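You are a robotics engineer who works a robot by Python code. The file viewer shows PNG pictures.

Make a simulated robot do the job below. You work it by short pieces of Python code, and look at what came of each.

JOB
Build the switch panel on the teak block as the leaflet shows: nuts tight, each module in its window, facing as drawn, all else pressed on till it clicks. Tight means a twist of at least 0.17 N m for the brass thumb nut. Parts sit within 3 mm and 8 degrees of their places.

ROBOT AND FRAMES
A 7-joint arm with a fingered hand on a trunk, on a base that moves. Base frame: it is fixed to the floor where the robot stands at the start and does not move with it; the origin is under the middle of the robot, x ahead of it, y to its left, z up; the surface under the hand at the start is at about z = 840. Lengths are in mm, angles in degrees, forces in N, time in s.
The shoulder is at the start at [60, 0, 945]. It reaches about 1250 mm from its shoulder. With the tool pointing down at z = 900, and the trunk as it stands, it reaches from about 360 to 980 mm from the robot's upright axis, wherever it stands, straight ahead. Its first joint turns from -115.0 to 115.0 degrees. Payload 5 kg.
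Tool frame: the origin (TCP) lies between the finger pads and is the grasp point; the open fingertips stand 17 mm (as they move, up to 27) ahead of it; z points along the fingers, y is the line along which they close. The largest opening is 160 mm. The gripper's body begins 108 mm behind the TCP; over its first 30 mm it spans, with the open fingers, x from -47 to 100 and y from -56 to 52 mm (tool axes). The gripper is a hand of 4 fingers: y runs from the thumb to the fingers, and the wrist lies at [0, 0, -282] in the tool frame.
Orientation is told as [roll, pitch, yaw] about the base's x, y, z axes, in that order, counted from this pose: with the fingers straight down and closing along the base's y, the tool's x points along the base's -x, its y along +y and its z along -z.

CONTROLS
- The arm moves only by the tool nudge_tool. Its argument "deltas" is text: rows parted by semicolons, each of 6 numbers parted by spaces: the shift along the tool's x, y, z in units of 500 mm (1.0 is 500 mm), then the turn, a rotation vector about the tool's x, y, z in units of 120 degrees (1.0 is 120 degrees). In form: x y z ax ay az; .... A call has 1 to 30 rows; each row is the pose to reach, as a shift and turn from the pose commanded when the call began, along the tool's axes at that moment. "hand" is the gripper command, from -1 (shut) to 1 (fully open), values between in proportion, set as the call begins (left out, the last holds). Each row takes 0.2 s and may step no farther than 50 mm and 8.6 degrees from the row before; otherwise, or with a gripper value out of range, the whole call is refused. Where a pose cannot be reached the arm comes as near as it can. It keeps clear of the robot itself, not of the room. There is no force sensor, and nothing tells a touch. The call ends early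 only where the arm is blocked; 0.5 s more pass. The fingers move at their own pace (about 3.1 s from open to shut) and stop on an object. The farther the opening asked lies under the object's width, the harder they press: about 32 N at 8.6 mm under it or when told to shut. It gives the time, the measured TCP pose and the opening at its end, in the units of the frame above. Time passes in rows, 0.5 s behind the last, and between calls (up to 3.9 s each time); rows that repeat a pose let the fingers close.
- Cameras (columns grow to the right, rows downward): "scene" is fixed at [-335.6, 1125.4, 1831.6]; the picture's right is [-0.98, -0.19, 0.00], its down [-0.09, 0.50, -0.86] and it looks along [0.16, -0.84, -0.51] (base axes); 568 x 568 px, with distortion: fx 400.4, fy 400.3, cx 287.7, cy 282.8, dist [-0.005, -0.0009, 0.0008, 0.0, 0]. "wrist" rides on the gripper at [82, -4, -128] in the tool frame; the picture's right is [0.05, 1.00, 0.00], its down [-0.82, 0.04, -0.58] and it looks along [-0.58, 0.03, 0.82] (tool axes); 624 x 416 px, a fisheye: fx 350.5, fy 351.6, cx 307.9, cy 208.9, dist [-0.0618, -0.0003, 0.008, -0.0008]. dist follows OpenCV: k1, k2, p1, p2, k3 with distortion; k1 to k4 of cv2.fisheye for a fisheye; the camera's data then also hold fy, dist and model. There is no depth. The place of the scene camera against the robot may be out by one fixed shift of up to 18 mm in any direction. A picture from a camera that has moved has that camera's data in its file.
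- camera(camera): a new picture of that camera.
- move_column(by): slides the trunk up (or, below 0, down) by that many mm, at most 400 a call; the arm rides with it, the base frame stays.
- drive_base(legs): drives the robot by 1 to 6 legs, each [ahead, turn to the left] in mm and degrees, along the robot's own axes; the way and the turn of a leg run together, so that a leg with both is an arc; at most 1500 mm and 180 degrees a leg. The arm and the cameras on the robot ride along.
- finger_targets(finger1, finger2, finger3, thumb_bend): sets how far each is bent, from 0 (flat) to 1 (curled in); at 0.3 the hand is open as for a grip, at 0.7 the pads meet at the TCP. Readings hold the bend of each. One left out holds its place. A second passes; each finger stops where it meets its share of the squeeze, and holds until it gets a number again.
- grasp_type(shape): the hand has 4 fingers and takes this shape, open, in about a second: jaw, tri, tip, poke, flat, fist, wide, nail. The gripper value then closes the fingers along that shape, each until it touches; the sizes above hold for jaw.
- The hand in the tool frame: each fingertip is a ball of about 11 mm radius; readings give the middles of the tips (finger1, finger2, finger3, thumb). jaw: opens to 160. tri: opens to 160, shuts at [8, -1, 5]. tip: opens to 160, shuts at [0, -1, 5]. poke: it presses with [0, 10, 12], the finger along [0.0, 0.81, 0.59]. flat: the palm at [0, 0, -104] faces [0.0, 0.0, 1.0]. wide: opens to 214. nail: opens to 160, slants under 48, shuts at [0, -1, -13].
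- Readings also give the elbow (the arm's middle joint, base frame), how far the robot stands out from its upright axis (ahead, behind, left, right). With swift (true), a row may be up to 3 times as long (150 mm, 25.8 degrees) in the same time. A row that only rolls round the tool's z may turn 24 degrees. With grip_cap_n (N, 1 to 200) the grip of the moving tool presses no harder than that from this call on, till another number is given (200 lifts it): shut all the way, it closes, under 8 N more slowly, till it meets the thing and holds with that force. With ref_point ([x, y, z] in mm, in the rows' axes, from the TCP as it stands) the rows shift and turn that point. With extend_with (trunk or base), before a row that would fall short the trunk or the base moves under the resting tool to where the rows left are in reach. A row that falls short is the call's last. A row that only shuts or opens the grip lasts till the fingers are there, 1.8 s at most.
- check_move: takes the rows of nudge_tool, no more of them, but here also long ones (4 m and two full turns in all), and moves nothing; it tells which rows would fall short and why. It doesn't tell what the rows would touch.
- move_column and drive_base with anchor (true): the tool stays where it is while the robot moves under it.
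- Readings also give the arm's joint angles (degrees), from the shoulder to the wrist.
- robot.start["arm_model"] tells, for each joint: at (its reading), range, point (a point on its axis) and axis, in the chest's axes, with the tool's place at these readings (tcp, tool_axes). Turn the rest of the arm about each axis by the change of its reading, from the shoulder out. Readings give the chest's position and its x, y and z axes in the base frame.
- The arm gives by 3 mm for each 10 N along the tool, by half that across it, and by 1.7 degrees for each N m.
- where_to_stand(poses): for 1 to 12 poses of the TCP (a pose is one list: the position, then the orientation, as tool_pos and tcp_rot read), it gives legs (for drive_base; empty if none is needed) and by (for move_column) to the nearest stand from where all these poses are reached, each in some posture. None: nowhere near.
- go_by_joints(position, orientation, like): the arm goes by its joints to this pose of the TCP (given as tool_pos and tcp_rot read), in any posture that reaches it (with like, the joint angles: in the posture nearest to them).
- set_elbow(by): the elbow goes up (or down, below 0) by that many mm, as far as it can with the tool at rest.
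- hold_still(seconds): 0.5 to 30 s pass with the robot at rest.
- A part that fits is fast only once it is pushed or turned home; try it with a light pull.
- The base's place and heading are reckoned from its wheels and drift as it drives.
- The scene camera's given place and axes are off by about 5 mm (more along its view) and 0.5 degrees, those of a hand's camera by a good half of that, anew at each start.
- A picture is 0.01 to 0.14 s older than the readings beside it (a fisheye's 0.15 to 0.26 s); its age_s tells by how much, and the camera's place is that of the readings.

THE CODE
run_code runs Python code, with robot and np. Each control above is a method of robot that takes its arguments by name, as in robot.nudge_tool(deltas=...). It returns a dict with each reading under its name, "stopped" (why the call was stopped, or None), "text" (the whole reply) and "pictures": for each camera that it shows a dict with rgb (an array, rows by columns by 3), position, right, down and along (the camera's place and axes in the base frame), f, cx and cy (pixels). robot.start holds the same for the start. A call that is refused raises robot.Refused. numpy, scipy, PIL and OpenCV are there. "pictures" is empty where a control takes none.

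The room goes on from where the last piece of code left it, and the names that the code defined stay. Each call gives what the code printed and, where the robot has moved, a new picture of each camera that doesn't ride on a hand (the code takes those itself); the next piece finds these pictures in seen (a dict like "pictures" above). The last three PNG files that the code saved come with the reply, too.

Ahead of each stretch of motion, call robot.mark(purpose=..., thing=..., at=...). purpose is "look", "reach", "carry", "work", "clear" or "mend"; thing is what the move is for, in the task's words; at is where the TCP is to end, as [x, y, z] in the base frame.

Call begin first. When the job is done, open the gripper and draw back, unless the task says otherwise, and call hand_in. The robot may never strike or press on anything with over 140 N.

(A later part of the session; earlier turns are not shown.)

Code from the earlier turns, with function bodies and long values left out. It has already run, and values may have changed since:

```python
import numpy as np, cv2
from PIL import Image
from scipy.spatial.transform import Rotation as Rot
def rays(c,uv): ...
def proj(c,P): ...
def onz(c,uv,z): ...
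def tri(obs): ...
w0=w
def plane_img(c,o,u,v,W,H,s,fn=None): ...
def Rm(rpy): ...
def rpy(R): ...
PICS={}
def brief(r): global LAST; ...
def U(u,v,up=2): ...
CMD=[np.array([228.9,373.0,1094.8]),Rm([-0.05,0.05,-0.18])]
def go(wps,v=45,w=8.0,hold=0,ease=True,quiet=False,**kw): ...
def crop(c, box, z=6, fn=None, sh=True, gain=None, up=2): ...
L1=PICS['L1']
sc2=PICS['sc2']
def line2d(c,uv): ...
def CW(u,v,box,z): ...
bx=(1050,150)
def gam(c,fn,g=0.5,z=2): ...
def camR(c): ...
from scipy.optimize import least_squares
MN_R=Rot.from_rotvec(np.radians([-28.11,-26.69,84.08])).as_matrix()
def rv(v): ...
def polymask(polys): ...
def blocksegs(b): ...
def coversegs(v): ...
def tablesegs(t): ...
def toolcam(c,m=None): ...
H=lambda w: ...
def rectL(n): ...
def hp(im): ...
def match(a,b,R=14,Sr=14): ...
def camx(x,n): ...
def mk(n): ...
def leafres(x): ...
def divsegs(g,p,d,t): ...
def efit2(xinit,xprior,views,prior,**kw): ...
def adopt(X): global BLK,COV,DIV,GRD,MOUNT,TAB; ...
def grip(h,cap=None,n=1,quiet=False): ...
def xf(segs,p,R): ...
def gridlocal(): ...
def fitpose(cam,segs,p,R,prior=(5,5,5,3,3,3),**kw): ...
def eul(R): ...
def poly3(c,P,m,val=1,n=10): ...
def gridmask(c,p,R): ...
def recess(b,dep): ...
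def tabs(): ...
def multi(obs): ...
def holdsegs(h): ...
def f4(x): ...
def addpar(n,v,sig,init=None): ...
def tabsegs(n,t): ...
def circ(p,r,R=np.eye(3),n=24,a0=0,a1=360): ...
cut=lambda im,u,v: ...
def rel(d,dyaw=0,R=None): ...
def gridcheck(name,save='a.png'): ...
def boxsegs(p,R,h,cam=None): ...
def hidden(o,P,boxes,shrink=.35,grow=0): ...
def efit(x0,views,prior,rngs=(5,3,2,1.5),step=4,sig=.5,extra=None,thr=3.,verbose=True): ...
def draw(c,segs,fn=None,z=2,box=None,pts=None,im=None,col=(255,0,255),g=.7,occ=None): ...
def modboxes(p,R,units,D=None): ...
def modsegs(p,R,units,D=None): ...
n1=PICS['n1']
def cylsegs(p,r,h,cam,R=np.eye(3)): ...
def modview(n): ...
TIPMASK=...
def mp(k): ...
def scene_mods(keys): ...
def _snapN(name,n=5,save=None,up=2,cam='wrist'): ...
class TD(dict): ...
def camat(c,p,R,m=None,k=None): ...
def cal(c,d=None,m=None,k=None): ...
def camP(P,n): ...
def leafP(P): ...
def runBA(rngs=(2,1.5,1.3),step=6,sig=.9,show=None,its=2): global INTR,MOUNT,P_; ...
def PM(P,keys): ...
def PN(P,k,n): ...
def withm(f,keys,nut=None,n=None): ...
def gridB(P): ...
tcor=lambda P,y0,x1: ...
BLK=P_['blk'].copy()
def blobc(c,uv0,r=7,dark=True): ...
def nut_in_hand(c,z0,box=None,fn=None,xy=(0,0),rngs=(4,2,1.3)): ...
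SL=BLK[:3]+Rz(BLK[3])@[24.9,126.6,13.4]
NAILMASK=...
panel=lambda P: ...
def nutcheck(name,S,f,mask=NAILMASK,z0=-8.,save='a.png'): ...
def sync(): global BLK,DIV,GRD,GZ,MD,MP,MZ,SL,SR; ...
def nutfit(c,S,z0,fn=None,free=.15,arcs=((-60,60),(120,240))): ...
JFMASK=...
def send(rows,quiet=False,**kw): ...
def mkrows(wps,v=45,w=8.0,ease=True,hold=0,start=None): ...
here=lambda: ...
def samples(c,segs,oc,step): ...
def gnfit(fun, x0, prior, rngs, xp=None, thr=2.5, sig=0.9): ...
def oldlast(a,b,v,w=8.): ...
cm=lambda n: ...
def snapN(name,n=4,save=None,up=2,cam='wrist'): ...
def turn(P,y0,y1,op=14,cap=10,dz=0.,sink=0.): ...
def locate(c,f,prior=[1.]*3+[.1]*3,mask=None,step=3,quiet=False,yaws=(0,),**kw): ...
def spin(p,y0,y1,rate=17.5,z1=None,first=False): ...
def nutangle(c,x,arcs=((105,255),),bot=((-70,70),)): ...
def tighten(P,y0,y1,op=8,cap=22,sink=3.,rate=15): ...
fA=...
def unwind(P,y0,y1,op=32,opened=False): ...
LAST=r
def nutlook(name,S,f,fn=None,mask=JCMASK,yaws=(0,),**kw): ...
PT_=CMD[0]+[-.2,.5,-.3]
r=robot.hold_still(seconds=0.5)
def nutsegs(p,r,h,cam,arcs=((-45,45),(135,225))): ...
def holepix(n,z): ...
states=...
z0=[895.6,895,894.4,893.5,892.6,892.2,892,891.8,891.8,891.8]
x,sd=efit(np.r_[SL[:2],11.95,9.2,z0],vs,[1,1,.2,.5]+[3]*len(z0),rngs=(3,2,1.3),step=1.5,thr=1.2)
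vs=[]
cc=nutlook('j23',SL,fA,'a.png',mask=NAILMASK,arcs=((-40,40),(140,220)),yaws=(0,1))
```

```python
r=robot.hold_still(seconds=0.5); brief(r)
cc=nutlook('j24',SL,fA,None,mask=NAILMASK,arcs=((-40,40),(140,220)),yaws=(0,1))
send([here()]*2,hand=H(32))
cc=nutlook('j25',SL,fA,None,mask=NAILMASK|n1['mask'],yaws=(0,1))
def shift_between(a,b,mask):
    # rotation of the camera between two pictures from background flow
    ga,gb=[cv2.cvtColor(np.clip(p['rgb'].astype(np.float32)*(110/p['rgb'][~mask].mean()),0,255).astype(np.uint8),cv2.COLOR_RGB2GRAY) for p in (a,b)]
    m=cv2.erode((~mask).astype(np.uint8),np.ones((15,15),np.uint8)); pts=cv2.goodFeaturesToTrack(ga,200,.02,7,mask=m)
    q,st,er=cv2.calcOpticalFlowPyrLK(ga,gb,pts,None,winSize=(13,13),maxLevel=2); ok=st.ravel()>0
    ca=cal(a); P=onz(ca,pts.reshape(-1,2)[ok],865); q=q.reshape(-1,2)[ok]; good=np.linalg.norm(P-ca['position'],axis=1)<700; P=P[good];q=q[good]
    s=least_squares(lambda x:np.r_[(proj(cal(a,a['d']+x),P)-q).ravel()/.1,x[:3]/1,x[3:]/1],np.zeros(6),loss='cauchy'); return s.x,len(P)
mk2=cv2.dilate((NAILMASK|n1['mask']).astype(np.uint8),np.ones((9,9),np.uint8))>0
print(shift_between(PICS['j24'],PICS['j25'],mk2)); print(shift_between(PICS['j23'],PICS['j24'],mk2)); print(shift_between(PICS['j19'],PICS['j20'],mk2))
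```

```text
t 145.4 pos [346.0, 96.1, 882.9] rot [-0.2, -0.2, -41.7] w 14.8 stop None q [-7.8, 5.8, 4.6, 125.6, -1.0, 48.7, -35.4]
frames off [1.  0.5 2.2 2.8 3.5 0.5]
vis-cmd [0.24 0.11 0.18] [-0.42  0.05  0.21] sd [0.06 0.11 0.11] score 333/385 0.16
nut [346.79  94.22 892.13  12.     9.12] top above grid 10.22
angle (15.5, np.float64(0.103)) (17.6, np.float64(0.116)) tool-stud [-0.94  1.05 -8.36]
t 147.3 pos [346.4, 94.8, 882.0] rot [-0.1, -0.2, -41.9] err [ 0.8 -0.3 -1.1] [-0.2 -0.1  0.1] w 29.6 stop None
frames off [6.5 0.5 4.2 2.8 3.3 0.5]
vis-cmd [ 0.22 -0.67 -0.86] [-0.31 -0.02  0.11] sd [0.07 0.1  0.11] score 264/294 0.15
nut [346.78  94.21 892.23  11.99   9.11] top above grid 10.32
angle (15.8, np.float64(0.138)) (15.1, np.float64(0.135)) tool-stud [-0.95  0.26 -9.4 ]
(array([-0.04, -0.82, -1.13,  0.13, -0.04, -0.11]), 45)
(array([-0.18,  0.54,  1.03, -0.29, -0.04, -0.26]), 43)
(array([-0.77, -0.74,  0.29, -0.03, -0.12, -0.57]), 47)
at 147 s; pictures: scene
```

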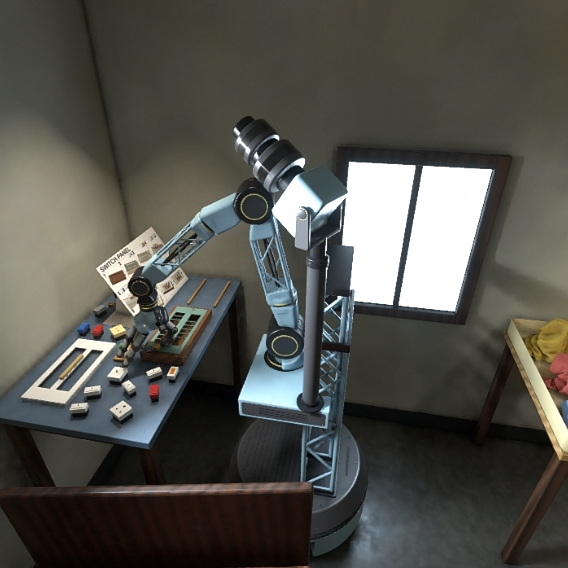

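```python
go([rel([0,0,30])],v=12,ease=False)
r=robot.grasp_type(shape='tip'); LAST=r
PW=np.r_[SL[:2]-[1.0,.2],913.]
rows=spin(PW,-42,30,rate=8)+[(PW+[0,0,z],Rm([0,0,30])) for z in (-2,-4,-5.5,-6.3,-6.5)]
send(rows,hand=H(22),grip_cap_n=26); print(LAST['fingertips'])
cc=nutlook('j26',SL,fA,None,mask=TIPMASK|JFMASK,arcs=((-40,40),(140,220)),yaws=(0,-1))
P1=PW+[0,0,-6.5]; P2=PW+[0,0,-19.5]
send([(P1,Rm([0,0,30]))]+[(P1+(P2-P1)*t,Rm([0,0,30])) for t in (.2,.5,.8,1)],hand=H(7)); print(LAST['fingertips'])
send(spin(P2,30,-13,rate=7)+[(P2,Rm([0,0,-15]))]); print(LAST['fingertips'])
cc=nutlook('j27',SL,fA,'a.png',mask=TIPMASK|JFMASK,arcs=((-35,35),(145,215)),yaws=(0,1,2))
Image.fromarray(cc['rgb'][::-1,::-1]).resize((1248,832),Image.BICUBIC).save('c.png')
```

```text
t 148.4 pos [344.8, 96.0, 911.8] rot [-0.1, -0.2, -41.9] err [-0.8  0.9 -1.3] [-0.2 -0.1  0.1] w 30.1 stop None
t 152.6 pos [345.8, 93.7, 906.2] rot [0.0, -0.3, 30.1] err [ 0.  -0.3 -0.3] [ 0.2 -0.3  0.1] w 22.9 stop None
[[30.1, 118.3, -10.2], [-0.3, 15.3, 4.5], [-31.1, 119.3, -8.8], [0.0, -23.3, 3.0]]
frames off [2.  1.7 1.7 5.3 2.8 2.3]
vis-cmd [ 2.25 -0.84 -1.  ] [ 0.03 -0.2  -0.05] sd [0.1  0.13 0.12] score 306/346 0.11
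nut [346.74  94.28 891.85  11.8    9.07] top above grid 9.94
angle (14.3, np.float64(0.096)) (14.8, np.float64(0.086)) tool-stud [ 1.25 -1.04 13.86]
t 154.5 pos [345.6, 93.6, 904.8] rot [-0.1, -0.5, 30.1] err [-0.2 -0.4 11.3] [ 0.2 -0.5  0.1] w 17.3 stop None
[[30.0, 114.6, -5.3], [0.3, 15.3, 3.9], [-30.4, 117.9, -9.1], [0.0, -16.4, 2.3]]
t 156.3 pos [347.0, 92.5, 903.3] rot [0.2, -0.2, -14.7] err [ 1.2 -1.5  9.8] [ 0.1 -0.2  0.3] w 17.4 stop None
[[30.0, 114.6, -5.3], [-0.6, 17.4, 5.9], [-30.4, 117.9, -9.1], [-0.5, -16.9, 2.4]]
frames off [5.2 1.8 9.9 0.5 3.3 0.4]
vis-cmd [ 1.8  -1.34  9.46] [-0.23 -0.5   2.08] sd [0.06 0.1  0.11] score 510/642 0.27
nut [346.75  94.13 892.04  11.98   9.07] top above grid 10.13
angle (13.4, np.float64(0.098)) (12.1, np.float64(0.117)) tool-stud [ 0.8  -1.54 11.32]
at 156 s; pictures: scene, a.png, c.png
```

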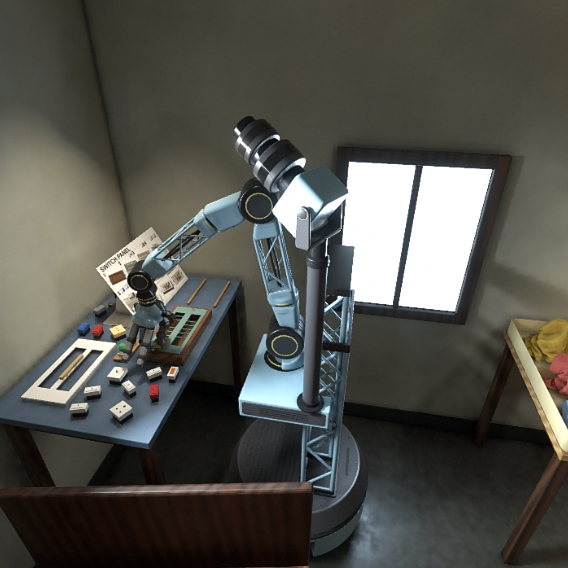

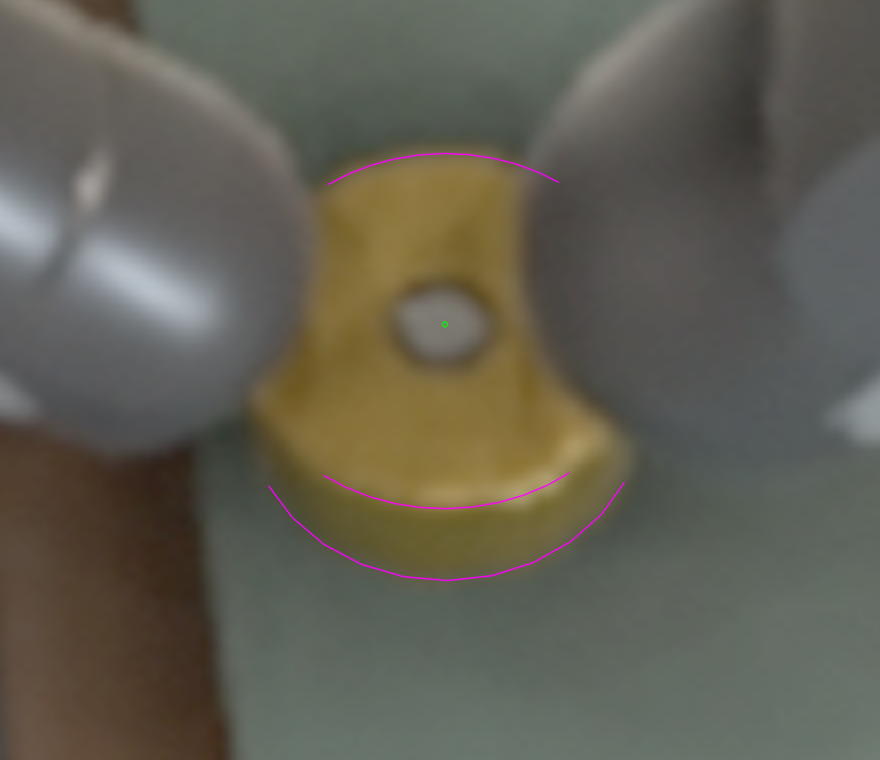

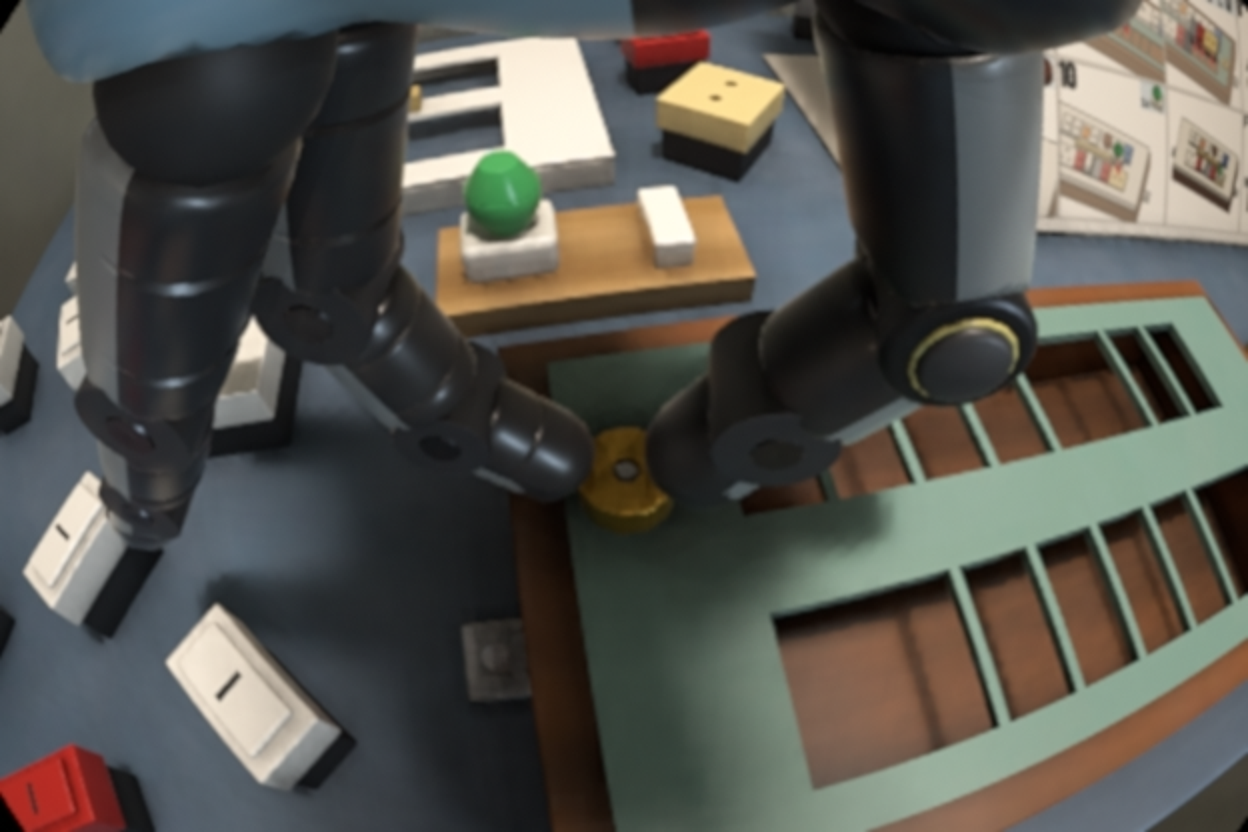

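```python
robot.mark(purpose='clear',thing='brass thumb nut',at=[350,95,935])
send([rel([0,0,7]),rel([0,0,13]),rel([0,0,20]),rel([2,0,32]),rel([4,0,40])],hand=H(30))
snapN('t1',4)
def side(n,xp=0,s=3):
    tc=toolcam(PICS[n]); im=plane_img(tc,[xp,140,-130],[0,-1,0],[0,0,1],260,160,s); im=np.ascontiguousarray((255*(im/255.)**.55).astype(np.uint8))
    for y in range(-120,141,20):
        cv2.line(im,((140-y)*s,0),((140-y)*s,160*s),(0,255,255),1); cv2.putText(im,str(y),((140-y)*s+2,160*s-4),0,.35,(255,255,0),1)
    for z in range(-120,31,20):
        cv2.line(im,(0,(z+130)*s),(260*s,(z+130)*s),(0,255,255),1); cv2.putText(im,str(z),(2,(z+130)*s-2),0,.35,(255,255,0),1)
    cv2.putText(im,n,(380,20),0,.6,(255,255,255),1); return im
Image.fromarray(np.vstack([np.hstack([side('n6'),side('n3')]),np.hstack([side('n7'),side('n10')]),np.hstack([side('j1',30),side('g1')])])).save('a.png')
```

```text
t 157.7 pos [349.7, 92.2, 932.0] rot [0.2, 0.1, -14.9] err [-0.1 -1.8 -1.5] [0.2 0.  0.1] w 28.4 stop None
at 158 s; pictures: scene, a.png
```

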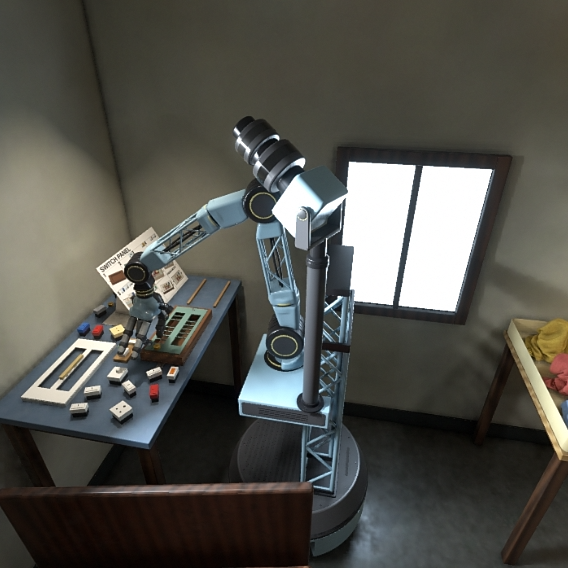

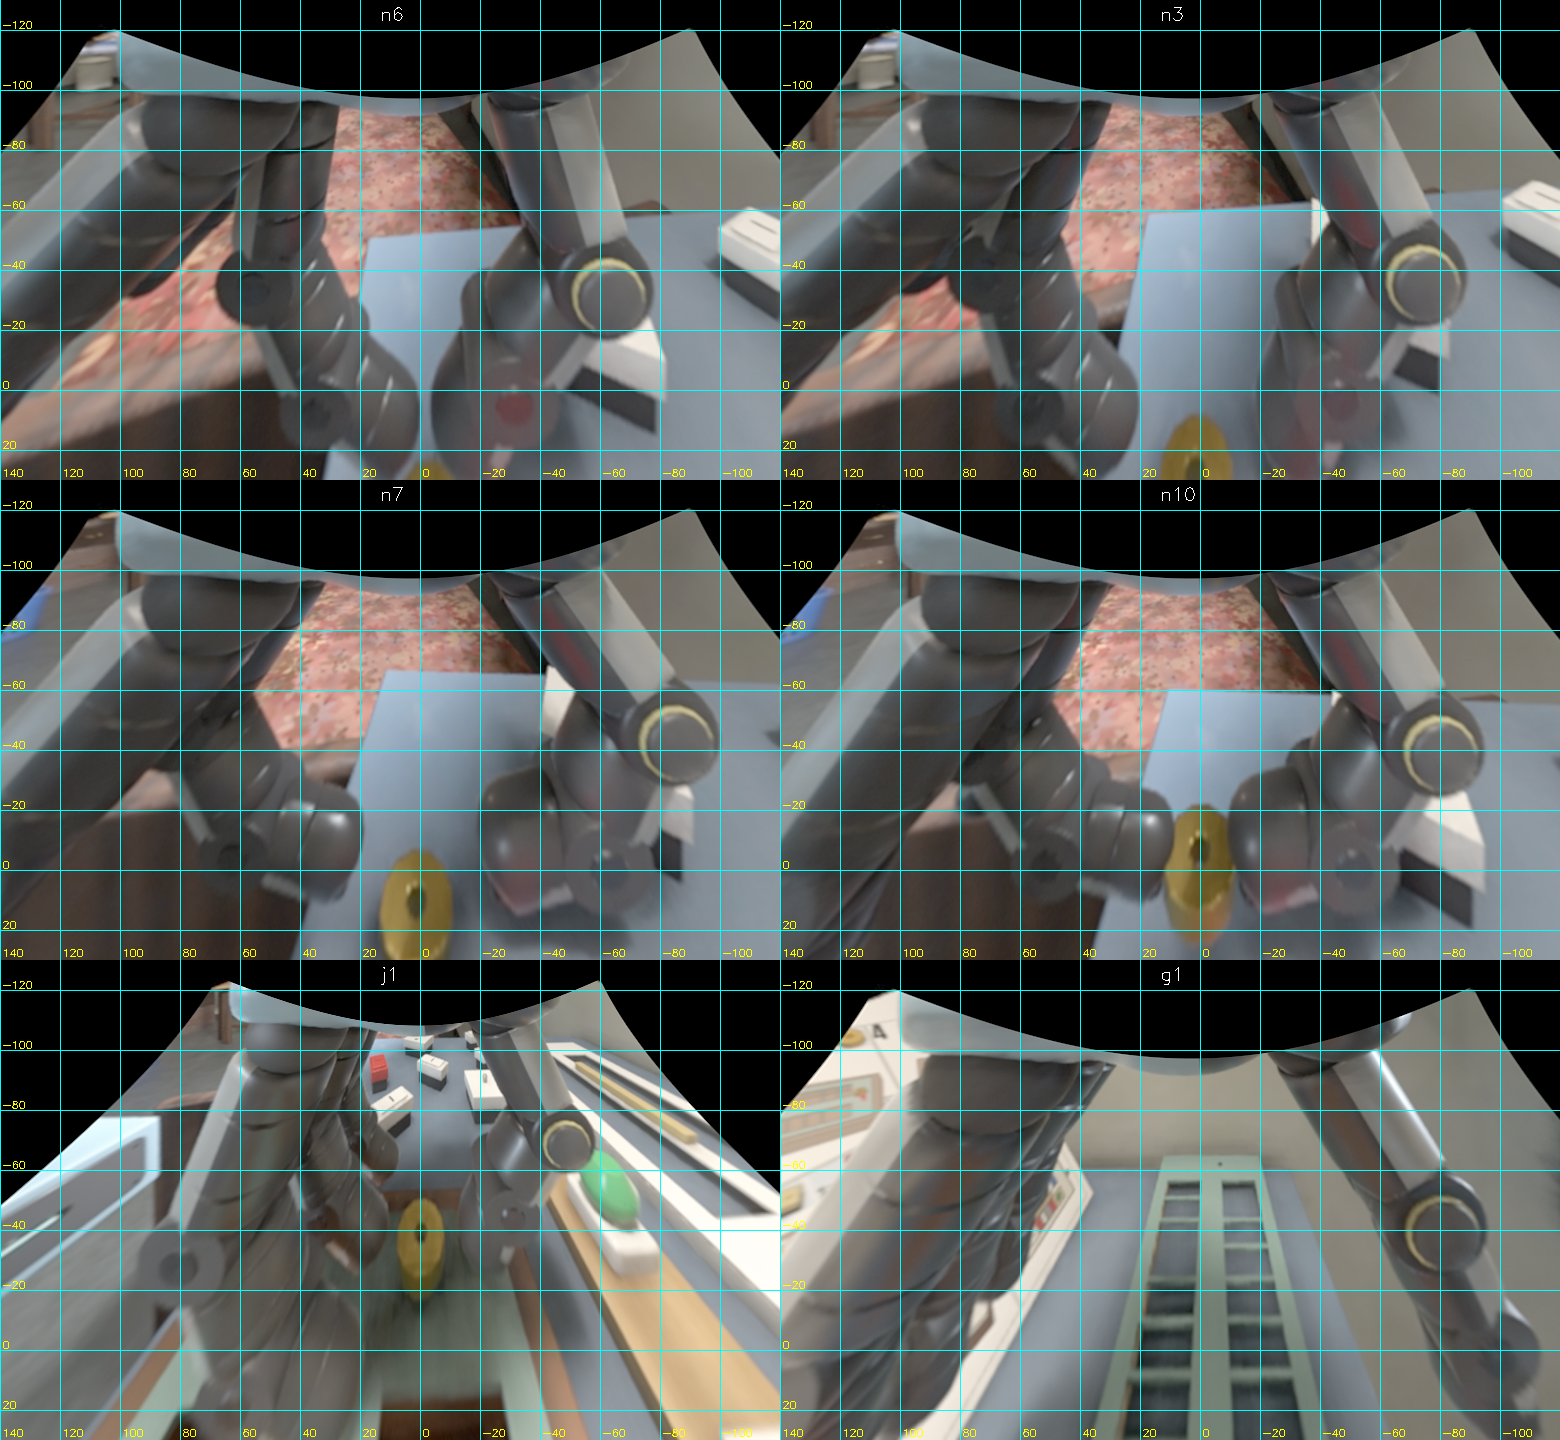

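```python
robot.mark(purpose='look',thing='strip behind the leaflet (second nut, modules, knob)',at=[668,45,965])
r=robot.grasp_type(shape='jaw'); LAST=r
Rl=rv([-12,0,0])@Rm([0,0,-90]); print(Rl,rpy(Rl))
go([([500,85,965],[0,0,-55]),([668,45,965],Rl)],v=36,w=8.3,hand=H(66))
k1=snapN('k1',8,save='a.png'); print(LAST['joint angles'],LAST['elbow'])
gam(k1,'b.png',g=.5)
```

```text
[[-0.    1.    0.  ]
 [ 0.98  0.   -0.21]
 [-0.21 -0.   -0.98]] [  0. -12. -90.]
t 161.6 pos [668.5, 43.8, 963.3] rot [-0.2, -12.0, -90.1] err [ 0.5 -1.2 -1.7] [ 0.   0.2 -0.1] w 65.6 stop None
frames off [9.  1.2 0.7 0.5 0.5 9.8 0.6 2.6]
[-13.1, 36.7, -9.4, 69.0, -6.5, 76.0, 7.0] [214.9, 68.3, 1320.2]
at 162 s; pictures: scene, a.png, b.png
```

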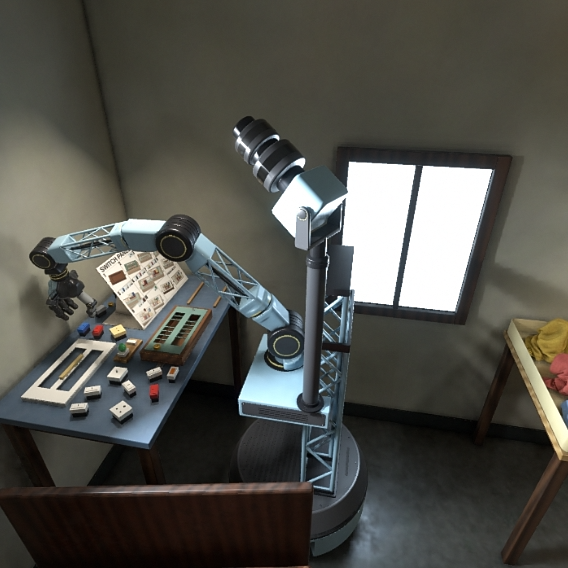

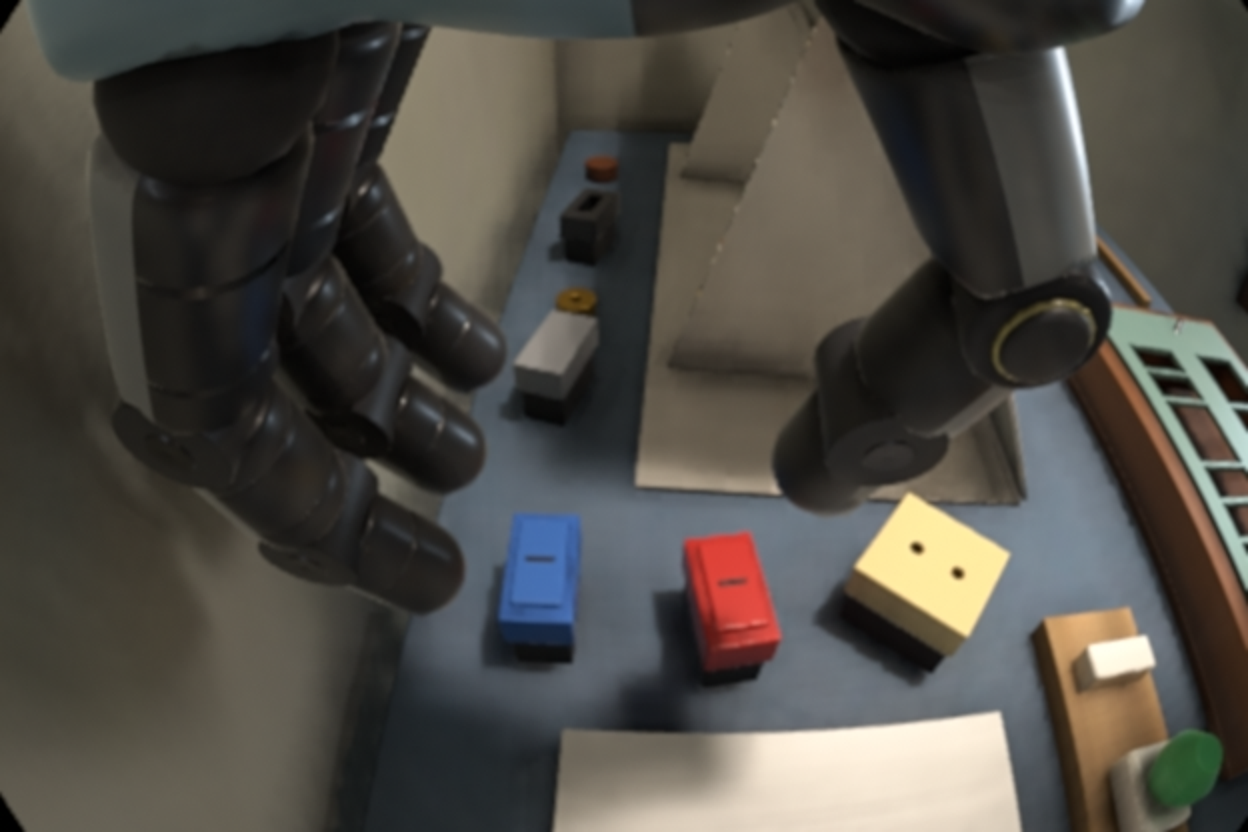

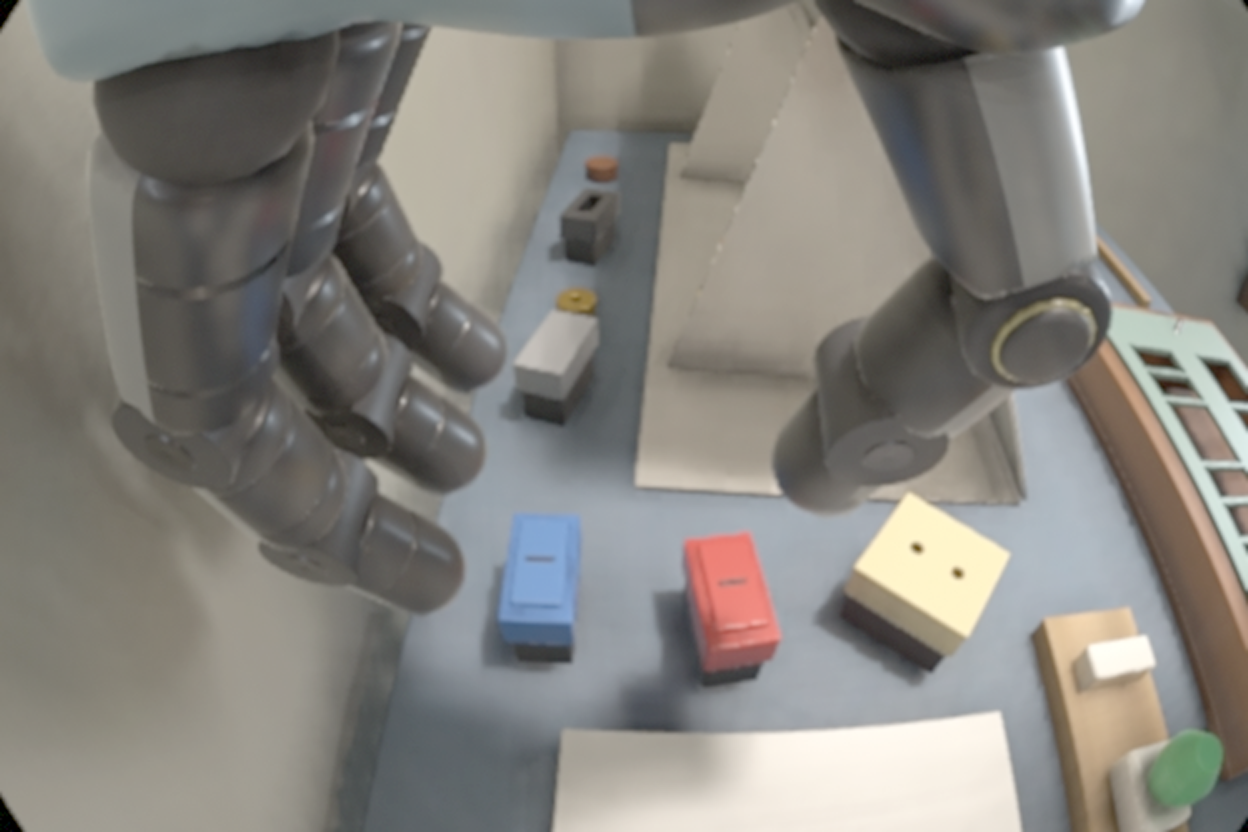

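```python
J66=polymask([[(0,0),(440,0),(390,170),(450,270),(515,340),(500,390),(495,480),(470,500),(475,600),(430,625),(250,580),(100,440),(80,140),(0,90)],[(0,0),(1248,0),(1085,50),(1120,340),(1085,395),(955,440),(945,490),(830,522),(765,500),(765,420),(810,320),(920,255),(815,40),(420,50)]])
fK=withm(lambda P:holdsegs(P['hold'])+coversegs(P['cov'])+blocksegs(P['blk'])[:1]+[((P['tab'][1],-510,P['tab'][4]),(P['tab'][1],150,P['tab'][4])),((690,P['tab'][2],P['tab'][4]),(P['tab'][1],P['tab'][2],P['tab'][4]))],['yel','redB','blue'])
c=locate(k1,fK,mask=J66); ck=c
print('knob',onz(c,U(602,162),852),onz(c,U(602,181),838.5)); print('nut',onz(c,U(577,298),848.3),tri([(c,U(577,298)),(cal(w0),CW(425,550,bx,6))]))
print('black',onz(c,U(590,203),873.6),tri([(c,U(590,203)),(cal(w0),CW(545,505,bx,6))])); print('grey',onz(c,[U(557,343),U(553,310),U(598,317),U(560,376),U(515,365)],873.6))
print('base',onz(c,[U(637,485),U(668,143),U(1020,503)],841)); print('gusset feet',onz(c,[U(670,363),U(808,377),U(682,174),U(742,181)],841))
def ony(c,uv,y):
    d=rays(c,uv); t=(y-c['position'][1])/d[:,1]; return c['position']+d*t[:,None]
def onx(c,uv,x):
    d=rays(c,uv); t=(x-c['position'][0])/d[:,0]; return c['position']+d*t[:,None]
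y1=onz(c,U(670,363),841)[0,1]; y2=onz(c,U(682,174),841)[0,1]
print(ony(c,[U(740,205),U(790,90),U(815,30)],y1),ony(c,[U(715,95),U(738,30)],y2))
o3,d3=line2d(c,[U(558,60),U(559,110)]);o2,d2=line2d(cal(L1),[U(1143,60),U(1143,110)]);o1,d1=line2d(sc2,[(100,100),(124,200)])
for (oa,da),(ob,db) in (((o3,d3),(o2,d2)),((o3,d3),(o1,d1))):
    t=np.linalg.solve(np.c_[da.mean(0),-db.mean(0)],ob-oa); print('corner',oa+t[0]*da.mean(0))
crop(k1,(490,120,730,440),7,'a.png',gain=1.8); crop(k1,(260,560,460,832),6,'b.png',gain=2.5);
```

```text
vis-cmd [1.4  1.04 0.81] [ 0.06  0.16 -0.1 ] sd [0.12 0.11 0.15] score 483/609 0.25
knob [[ 715.04 -391.57  852.  ]] [[ 714.26 -381.69  838.5 ]]
nut [[ 711.96 -186.97  848.3 ]] (array([ 711.6 , -183.97,  848.96]), [array([ 0. , -0.9]), array([-0.4,  0.3])])
black [[ 711.63 -264.24  873.6 ]] (array([ 706.95, -225.49,  887.9 ]), [array([-0.4, -3.1]), array([-1.1,  1.2])])
grey [[ 711.86 -109.25  873.6 ]
 [ 717.7  -136.92  873.6 ]
 [ 694.26 -131.92  873.6 ]
 [ 707.23  -84.88  873.6 ]
 [ 729.12  -91.56  873.6 ]]
base [[ 670.56  -51.25  841.  ]
 [ 660.11 -473.35  841.  ]
 [ 481.17  -45.14  841.  ]]
gusset feet [[ 656.87 -138.5   841.  ]
 [ 582.31 -132.45  841.  ]
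 [ 647.94 -397.16  841.  ]
 [ 597.5  -389.75  841.  ]]
[[ 628.7  -138.5   935.99]
 [ 611.49 -138.5   994.56]
 [ 603.26 -138.5  1023.82]] [[ 624.45 -397.16  914.69]
 [ 609.43 -397.16  972.78]]
corner [ 770.06 -523.99]
corner [ 770.42 -526.34]
at 162 s; pictures: a.png, b.png
```

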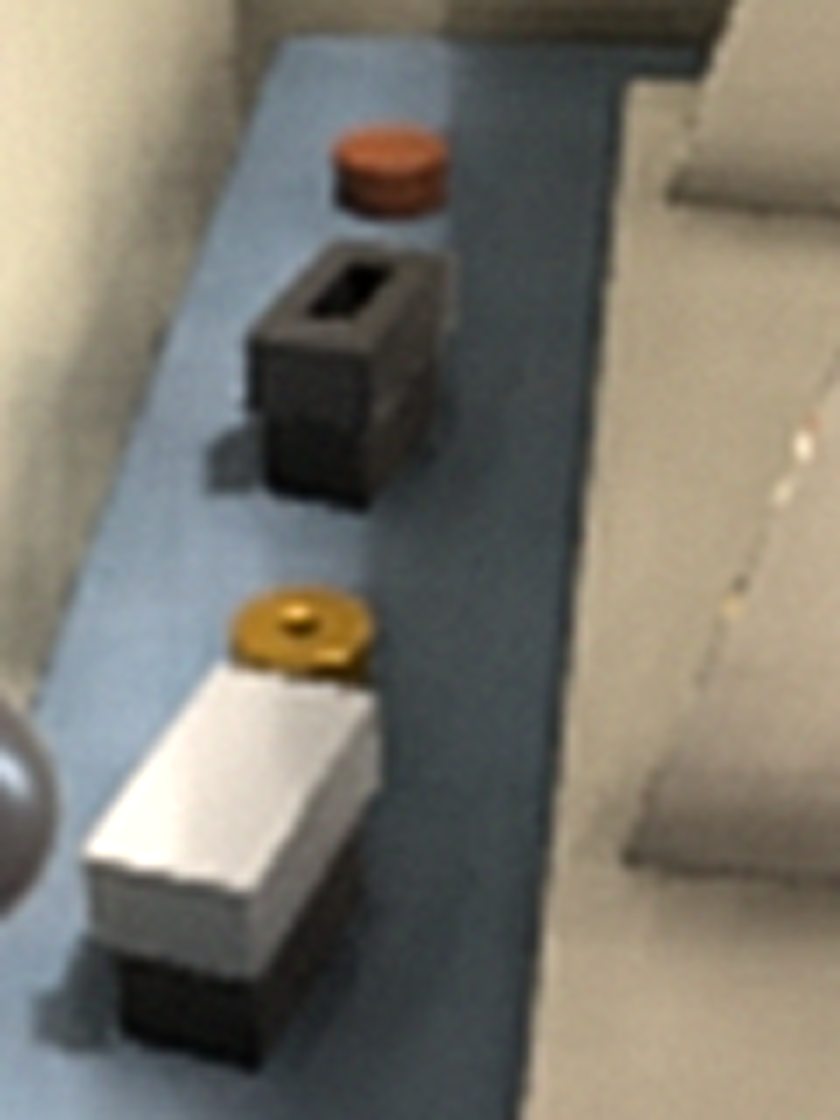

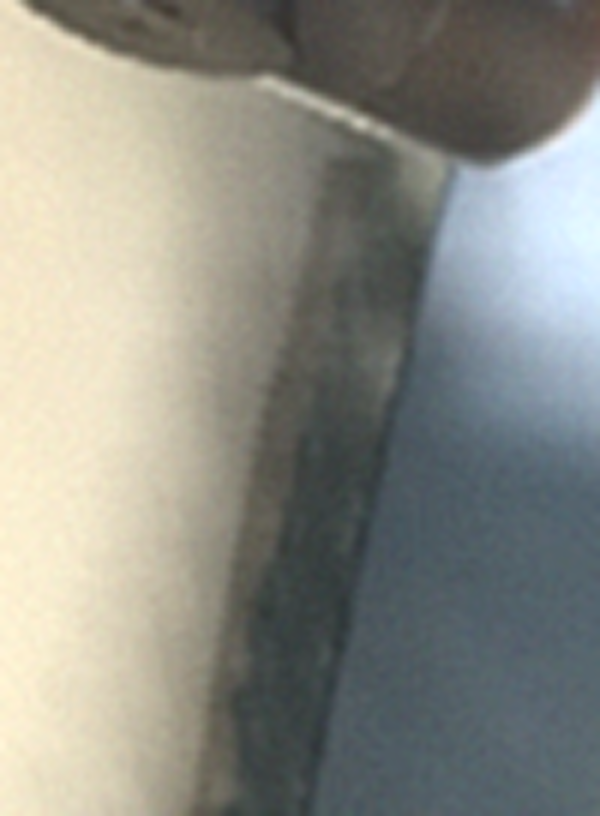

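```python
import inspect, time
c=snapN('k2',4,save='k2.png')
c2=snapN('sc5',4,save='sc5.png',cam='scene')
import os
print(os.getcwd())
```

```text
/workdir/runs/start0
at 162 s; pictures: k2.png, sc5.png
```

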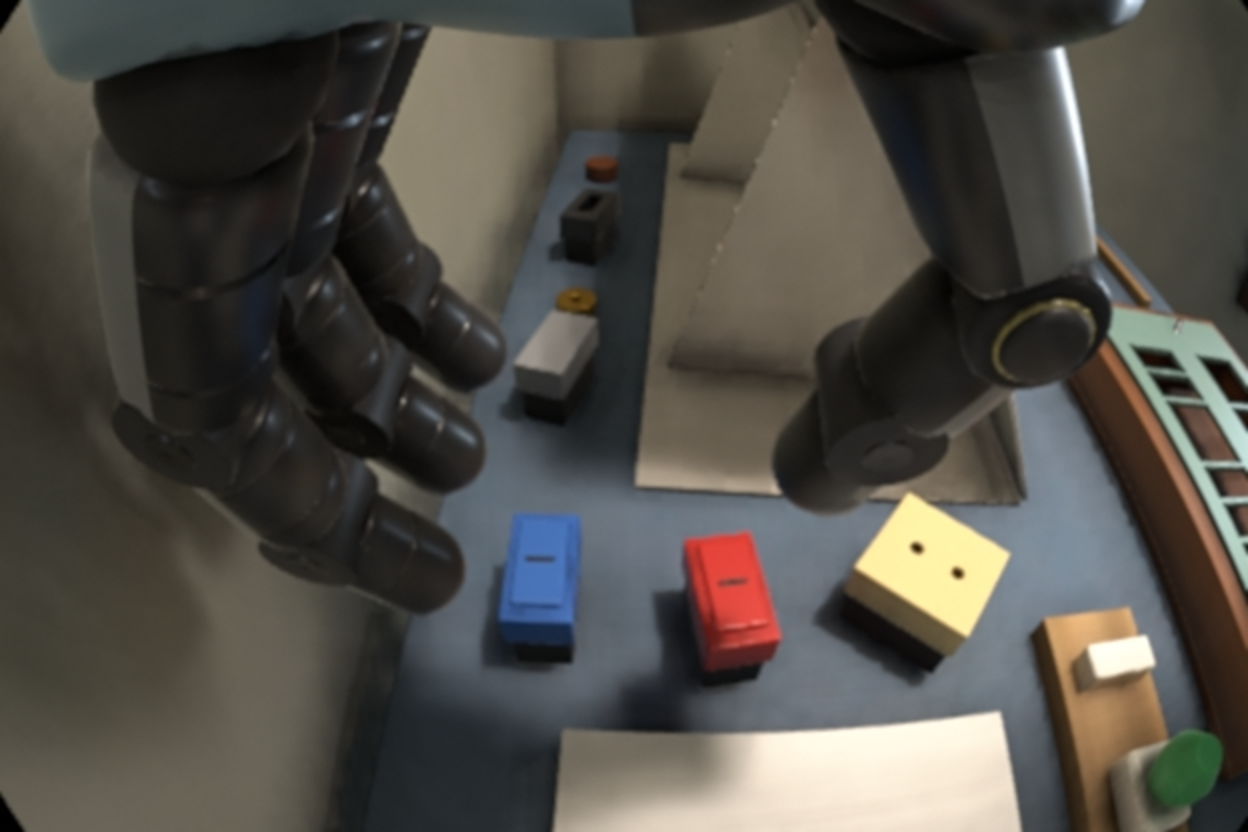

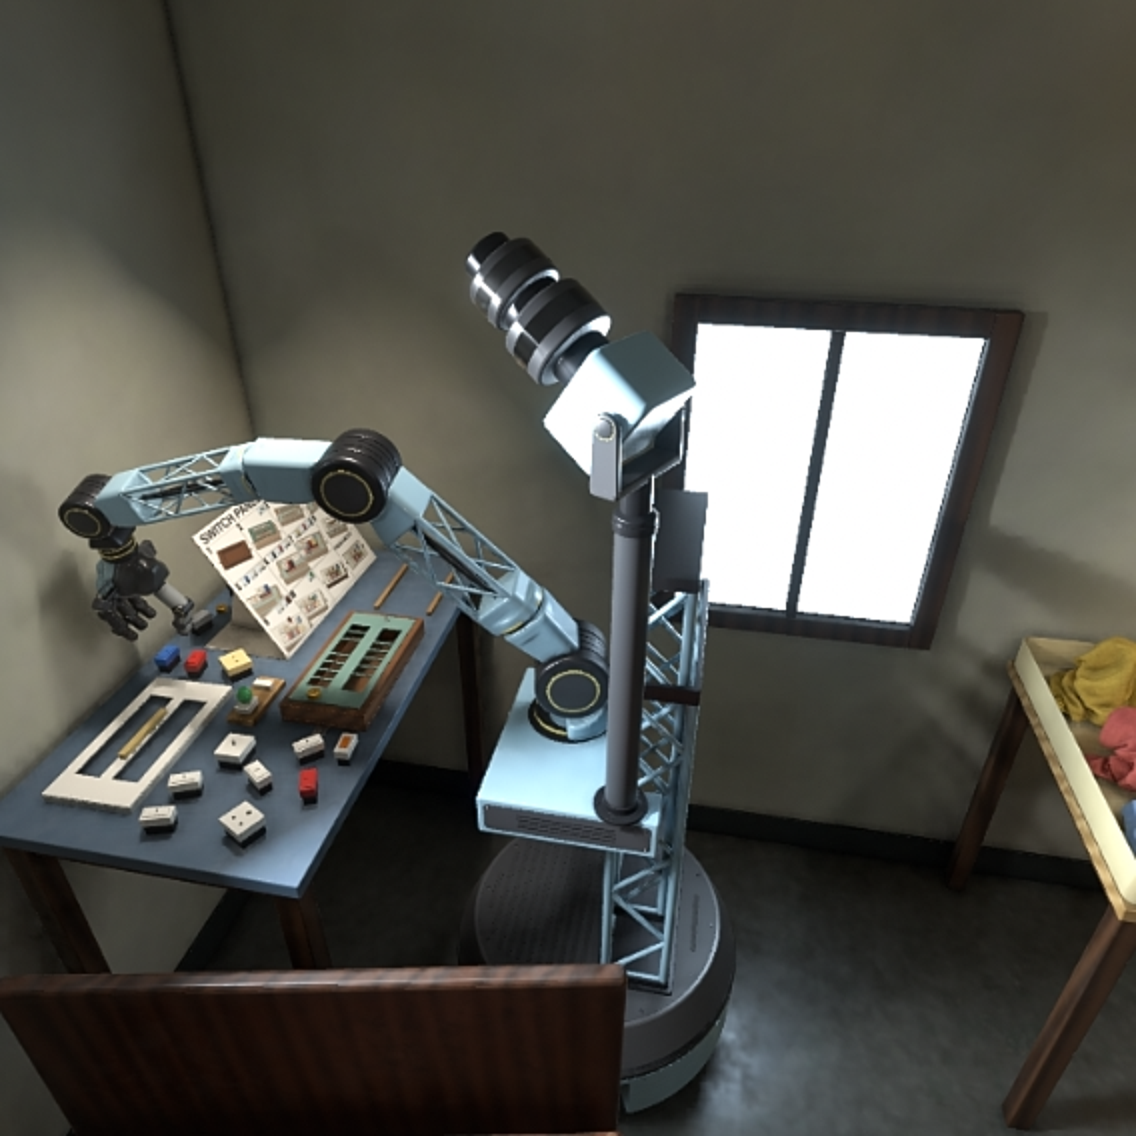

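```python
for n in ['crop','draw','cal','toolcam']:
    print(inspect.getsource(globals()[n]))
c=snapN('sc5',12,cam='scene')
ims=[]
for k in ['sc0','sc1','sc2','sc3','sc4','sc5']:
    c=PICS[k]; src=c if 'tool_pos' in c else robot.start
    p=np.array(src['tool_pos']); R=Rm(src['tcp_rot']); print(k,p,src['tcp_rot'])
    cc=cal(c)
    uv=proj(cc,[p+R@[0,0,-150]])[0]
    dist=np.linalg.norm(p+R@[0,0,-150]-cc['position']); hw=int(230/dist*400)
    x0,y0=int(uv[0]-hw),int(uv[1]-hw)
    im=np.pad(c['rgb'],((100,100),(100,100),(0,0)))[y0+100:y0+100+2*hw,x0+100:x0+100+2*hw]
    im=(255*(im/255.)**.55).astype(np.uint8); z=620/(2*hw)
    im=cv2.resize(im,(620,620),interpolation=cv2.INTER_CUBIC)
    for q in [(0,0,0),(82,-4,-128),(0,0,-282),(0,0,-167),(0,0,-108)]:
        u=(proj(cc,[p+R@q])[0]-[x0,y0]+.5)*z-.5
        cv2.circle(im,(int(u[0]),int(u[1])),2,(255,0,255),-1)
    ims.append(im)
Image.fromarray(np.vstack([np.hstack(ims[:3]),np.hstack(ims[3:])])).save('a.png')
```

```text
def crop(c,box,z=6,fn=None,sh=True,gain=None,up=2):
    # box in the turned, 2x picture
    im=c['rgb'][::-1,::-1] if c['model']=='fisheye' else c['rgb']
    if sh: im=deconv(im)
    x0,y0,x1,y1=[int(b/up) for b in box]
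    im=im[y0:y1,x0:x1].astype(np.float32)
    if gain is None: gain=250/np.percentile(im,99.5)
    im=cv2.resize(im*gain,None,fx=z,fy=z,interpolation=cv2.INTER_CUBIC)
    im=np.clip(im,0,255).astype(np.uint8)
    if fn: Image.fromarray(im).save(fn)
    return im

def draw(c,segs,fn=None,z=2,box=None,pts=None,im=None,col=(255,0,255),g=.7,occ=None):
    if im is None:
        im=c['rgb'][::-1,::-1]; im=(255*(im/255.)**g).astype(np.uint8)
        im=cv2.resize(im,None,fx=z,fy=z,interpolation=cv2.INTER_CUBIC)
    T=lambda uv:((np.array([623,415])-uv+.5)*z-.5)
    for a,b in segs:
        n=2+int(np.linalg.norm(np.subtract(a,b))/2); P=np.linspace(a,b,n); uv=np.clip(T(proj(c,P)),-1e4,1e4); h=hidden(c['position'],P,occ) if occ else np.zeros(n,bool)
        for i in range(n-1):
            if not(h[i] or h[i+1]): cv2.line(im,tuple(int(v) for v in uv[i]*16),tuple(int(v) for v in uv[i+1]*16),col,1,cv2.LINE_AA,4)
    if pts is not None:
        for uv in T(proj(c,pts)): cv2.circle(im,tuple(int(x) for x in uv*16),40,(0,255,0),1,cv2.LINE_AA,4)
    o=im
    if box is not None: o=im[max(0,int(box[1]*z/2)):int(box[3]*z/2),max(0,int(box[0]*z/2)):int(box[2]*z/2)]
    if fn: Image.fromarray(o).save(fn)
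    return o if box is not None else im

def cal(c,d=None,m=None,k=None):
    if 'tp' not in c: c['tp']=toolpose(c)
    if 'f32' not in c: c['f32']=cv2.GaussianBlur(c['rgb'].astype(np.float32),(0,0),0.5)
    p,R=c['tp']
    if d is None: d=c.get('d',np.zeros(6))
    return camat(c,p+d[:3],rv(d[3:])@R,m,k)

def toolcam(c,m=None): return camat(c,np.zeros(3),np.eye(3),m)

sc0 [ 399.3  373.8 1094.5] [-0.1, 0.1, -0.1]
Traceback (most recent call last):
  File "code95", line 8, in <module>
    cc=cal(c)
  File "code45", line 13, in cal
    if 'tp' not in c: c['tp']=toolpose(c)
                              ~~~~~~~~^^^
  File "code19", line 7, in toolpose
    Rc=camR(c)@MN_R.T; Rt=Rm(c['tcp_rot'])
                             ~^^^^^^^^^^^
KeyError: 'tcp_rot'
at 162 s; pictures: none, as the robot has not moved
```

```python
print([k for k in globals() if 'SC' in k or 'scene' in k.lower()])
ims=[]
for k in ['sc0','sc1','sc2','sc3','sc4','sc5']:
    c=PICS[k]; src=c if 'tool_pos' in c else robot.start
    p=np.array(src['tool_pos']); R=Rm(src['tcp_rot']); print(k,p,src['tcp_rot'])
    cc=c
    uv=proj(cc,[p+R@[0,0,-150]])[0]
    dist=np.linalg.norm(p+R@[0,0,-150]-cc['position']); hw=int(230/dist*400)
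    x0,y0=int(uv[0]-hw),int(uv[1]-hw)
    im=np.pad(c['rgb'],((100,100),(100,100),(0,0)))[y0+100:y0+100+2*hw,x0+100:x0+100+2*hw]
    im=(255*(im/255.)**.55).astype(np.uint8); z=620/(2*hw)
    im=cv2.resize(im,(620,620),interpolation=cv2.INTER_CUBIC)
    for q in [(0,0,0),(82,-4,-128),(0,0,-282),(0,0,-167),(0,0,-108)]:
        u=(proj(cc,[p+R@q])[0]-[x0,y0]+.5)*z-.5
        cv2.circle(im,(int(u[0]),int(u[1])),2,(255,0,255),-1)
    ims.append(im)
Image.fromarray(np.vstack([np.hstack(ims[:3]),np.hstack(ims[3:])])).save('a.png')
```

```text
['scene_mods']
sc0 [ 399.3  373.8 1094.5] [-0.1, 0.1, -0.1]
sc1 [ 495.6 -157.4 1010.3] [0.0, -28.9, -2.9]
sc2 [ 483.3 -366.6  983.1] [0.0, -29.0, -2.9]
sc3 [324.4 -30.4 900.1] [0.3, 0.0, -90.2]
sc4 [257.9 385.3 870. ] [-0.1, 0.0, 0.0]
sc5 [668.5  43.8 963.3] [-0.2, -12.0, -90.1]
at 162 s; pictures: a.png
```

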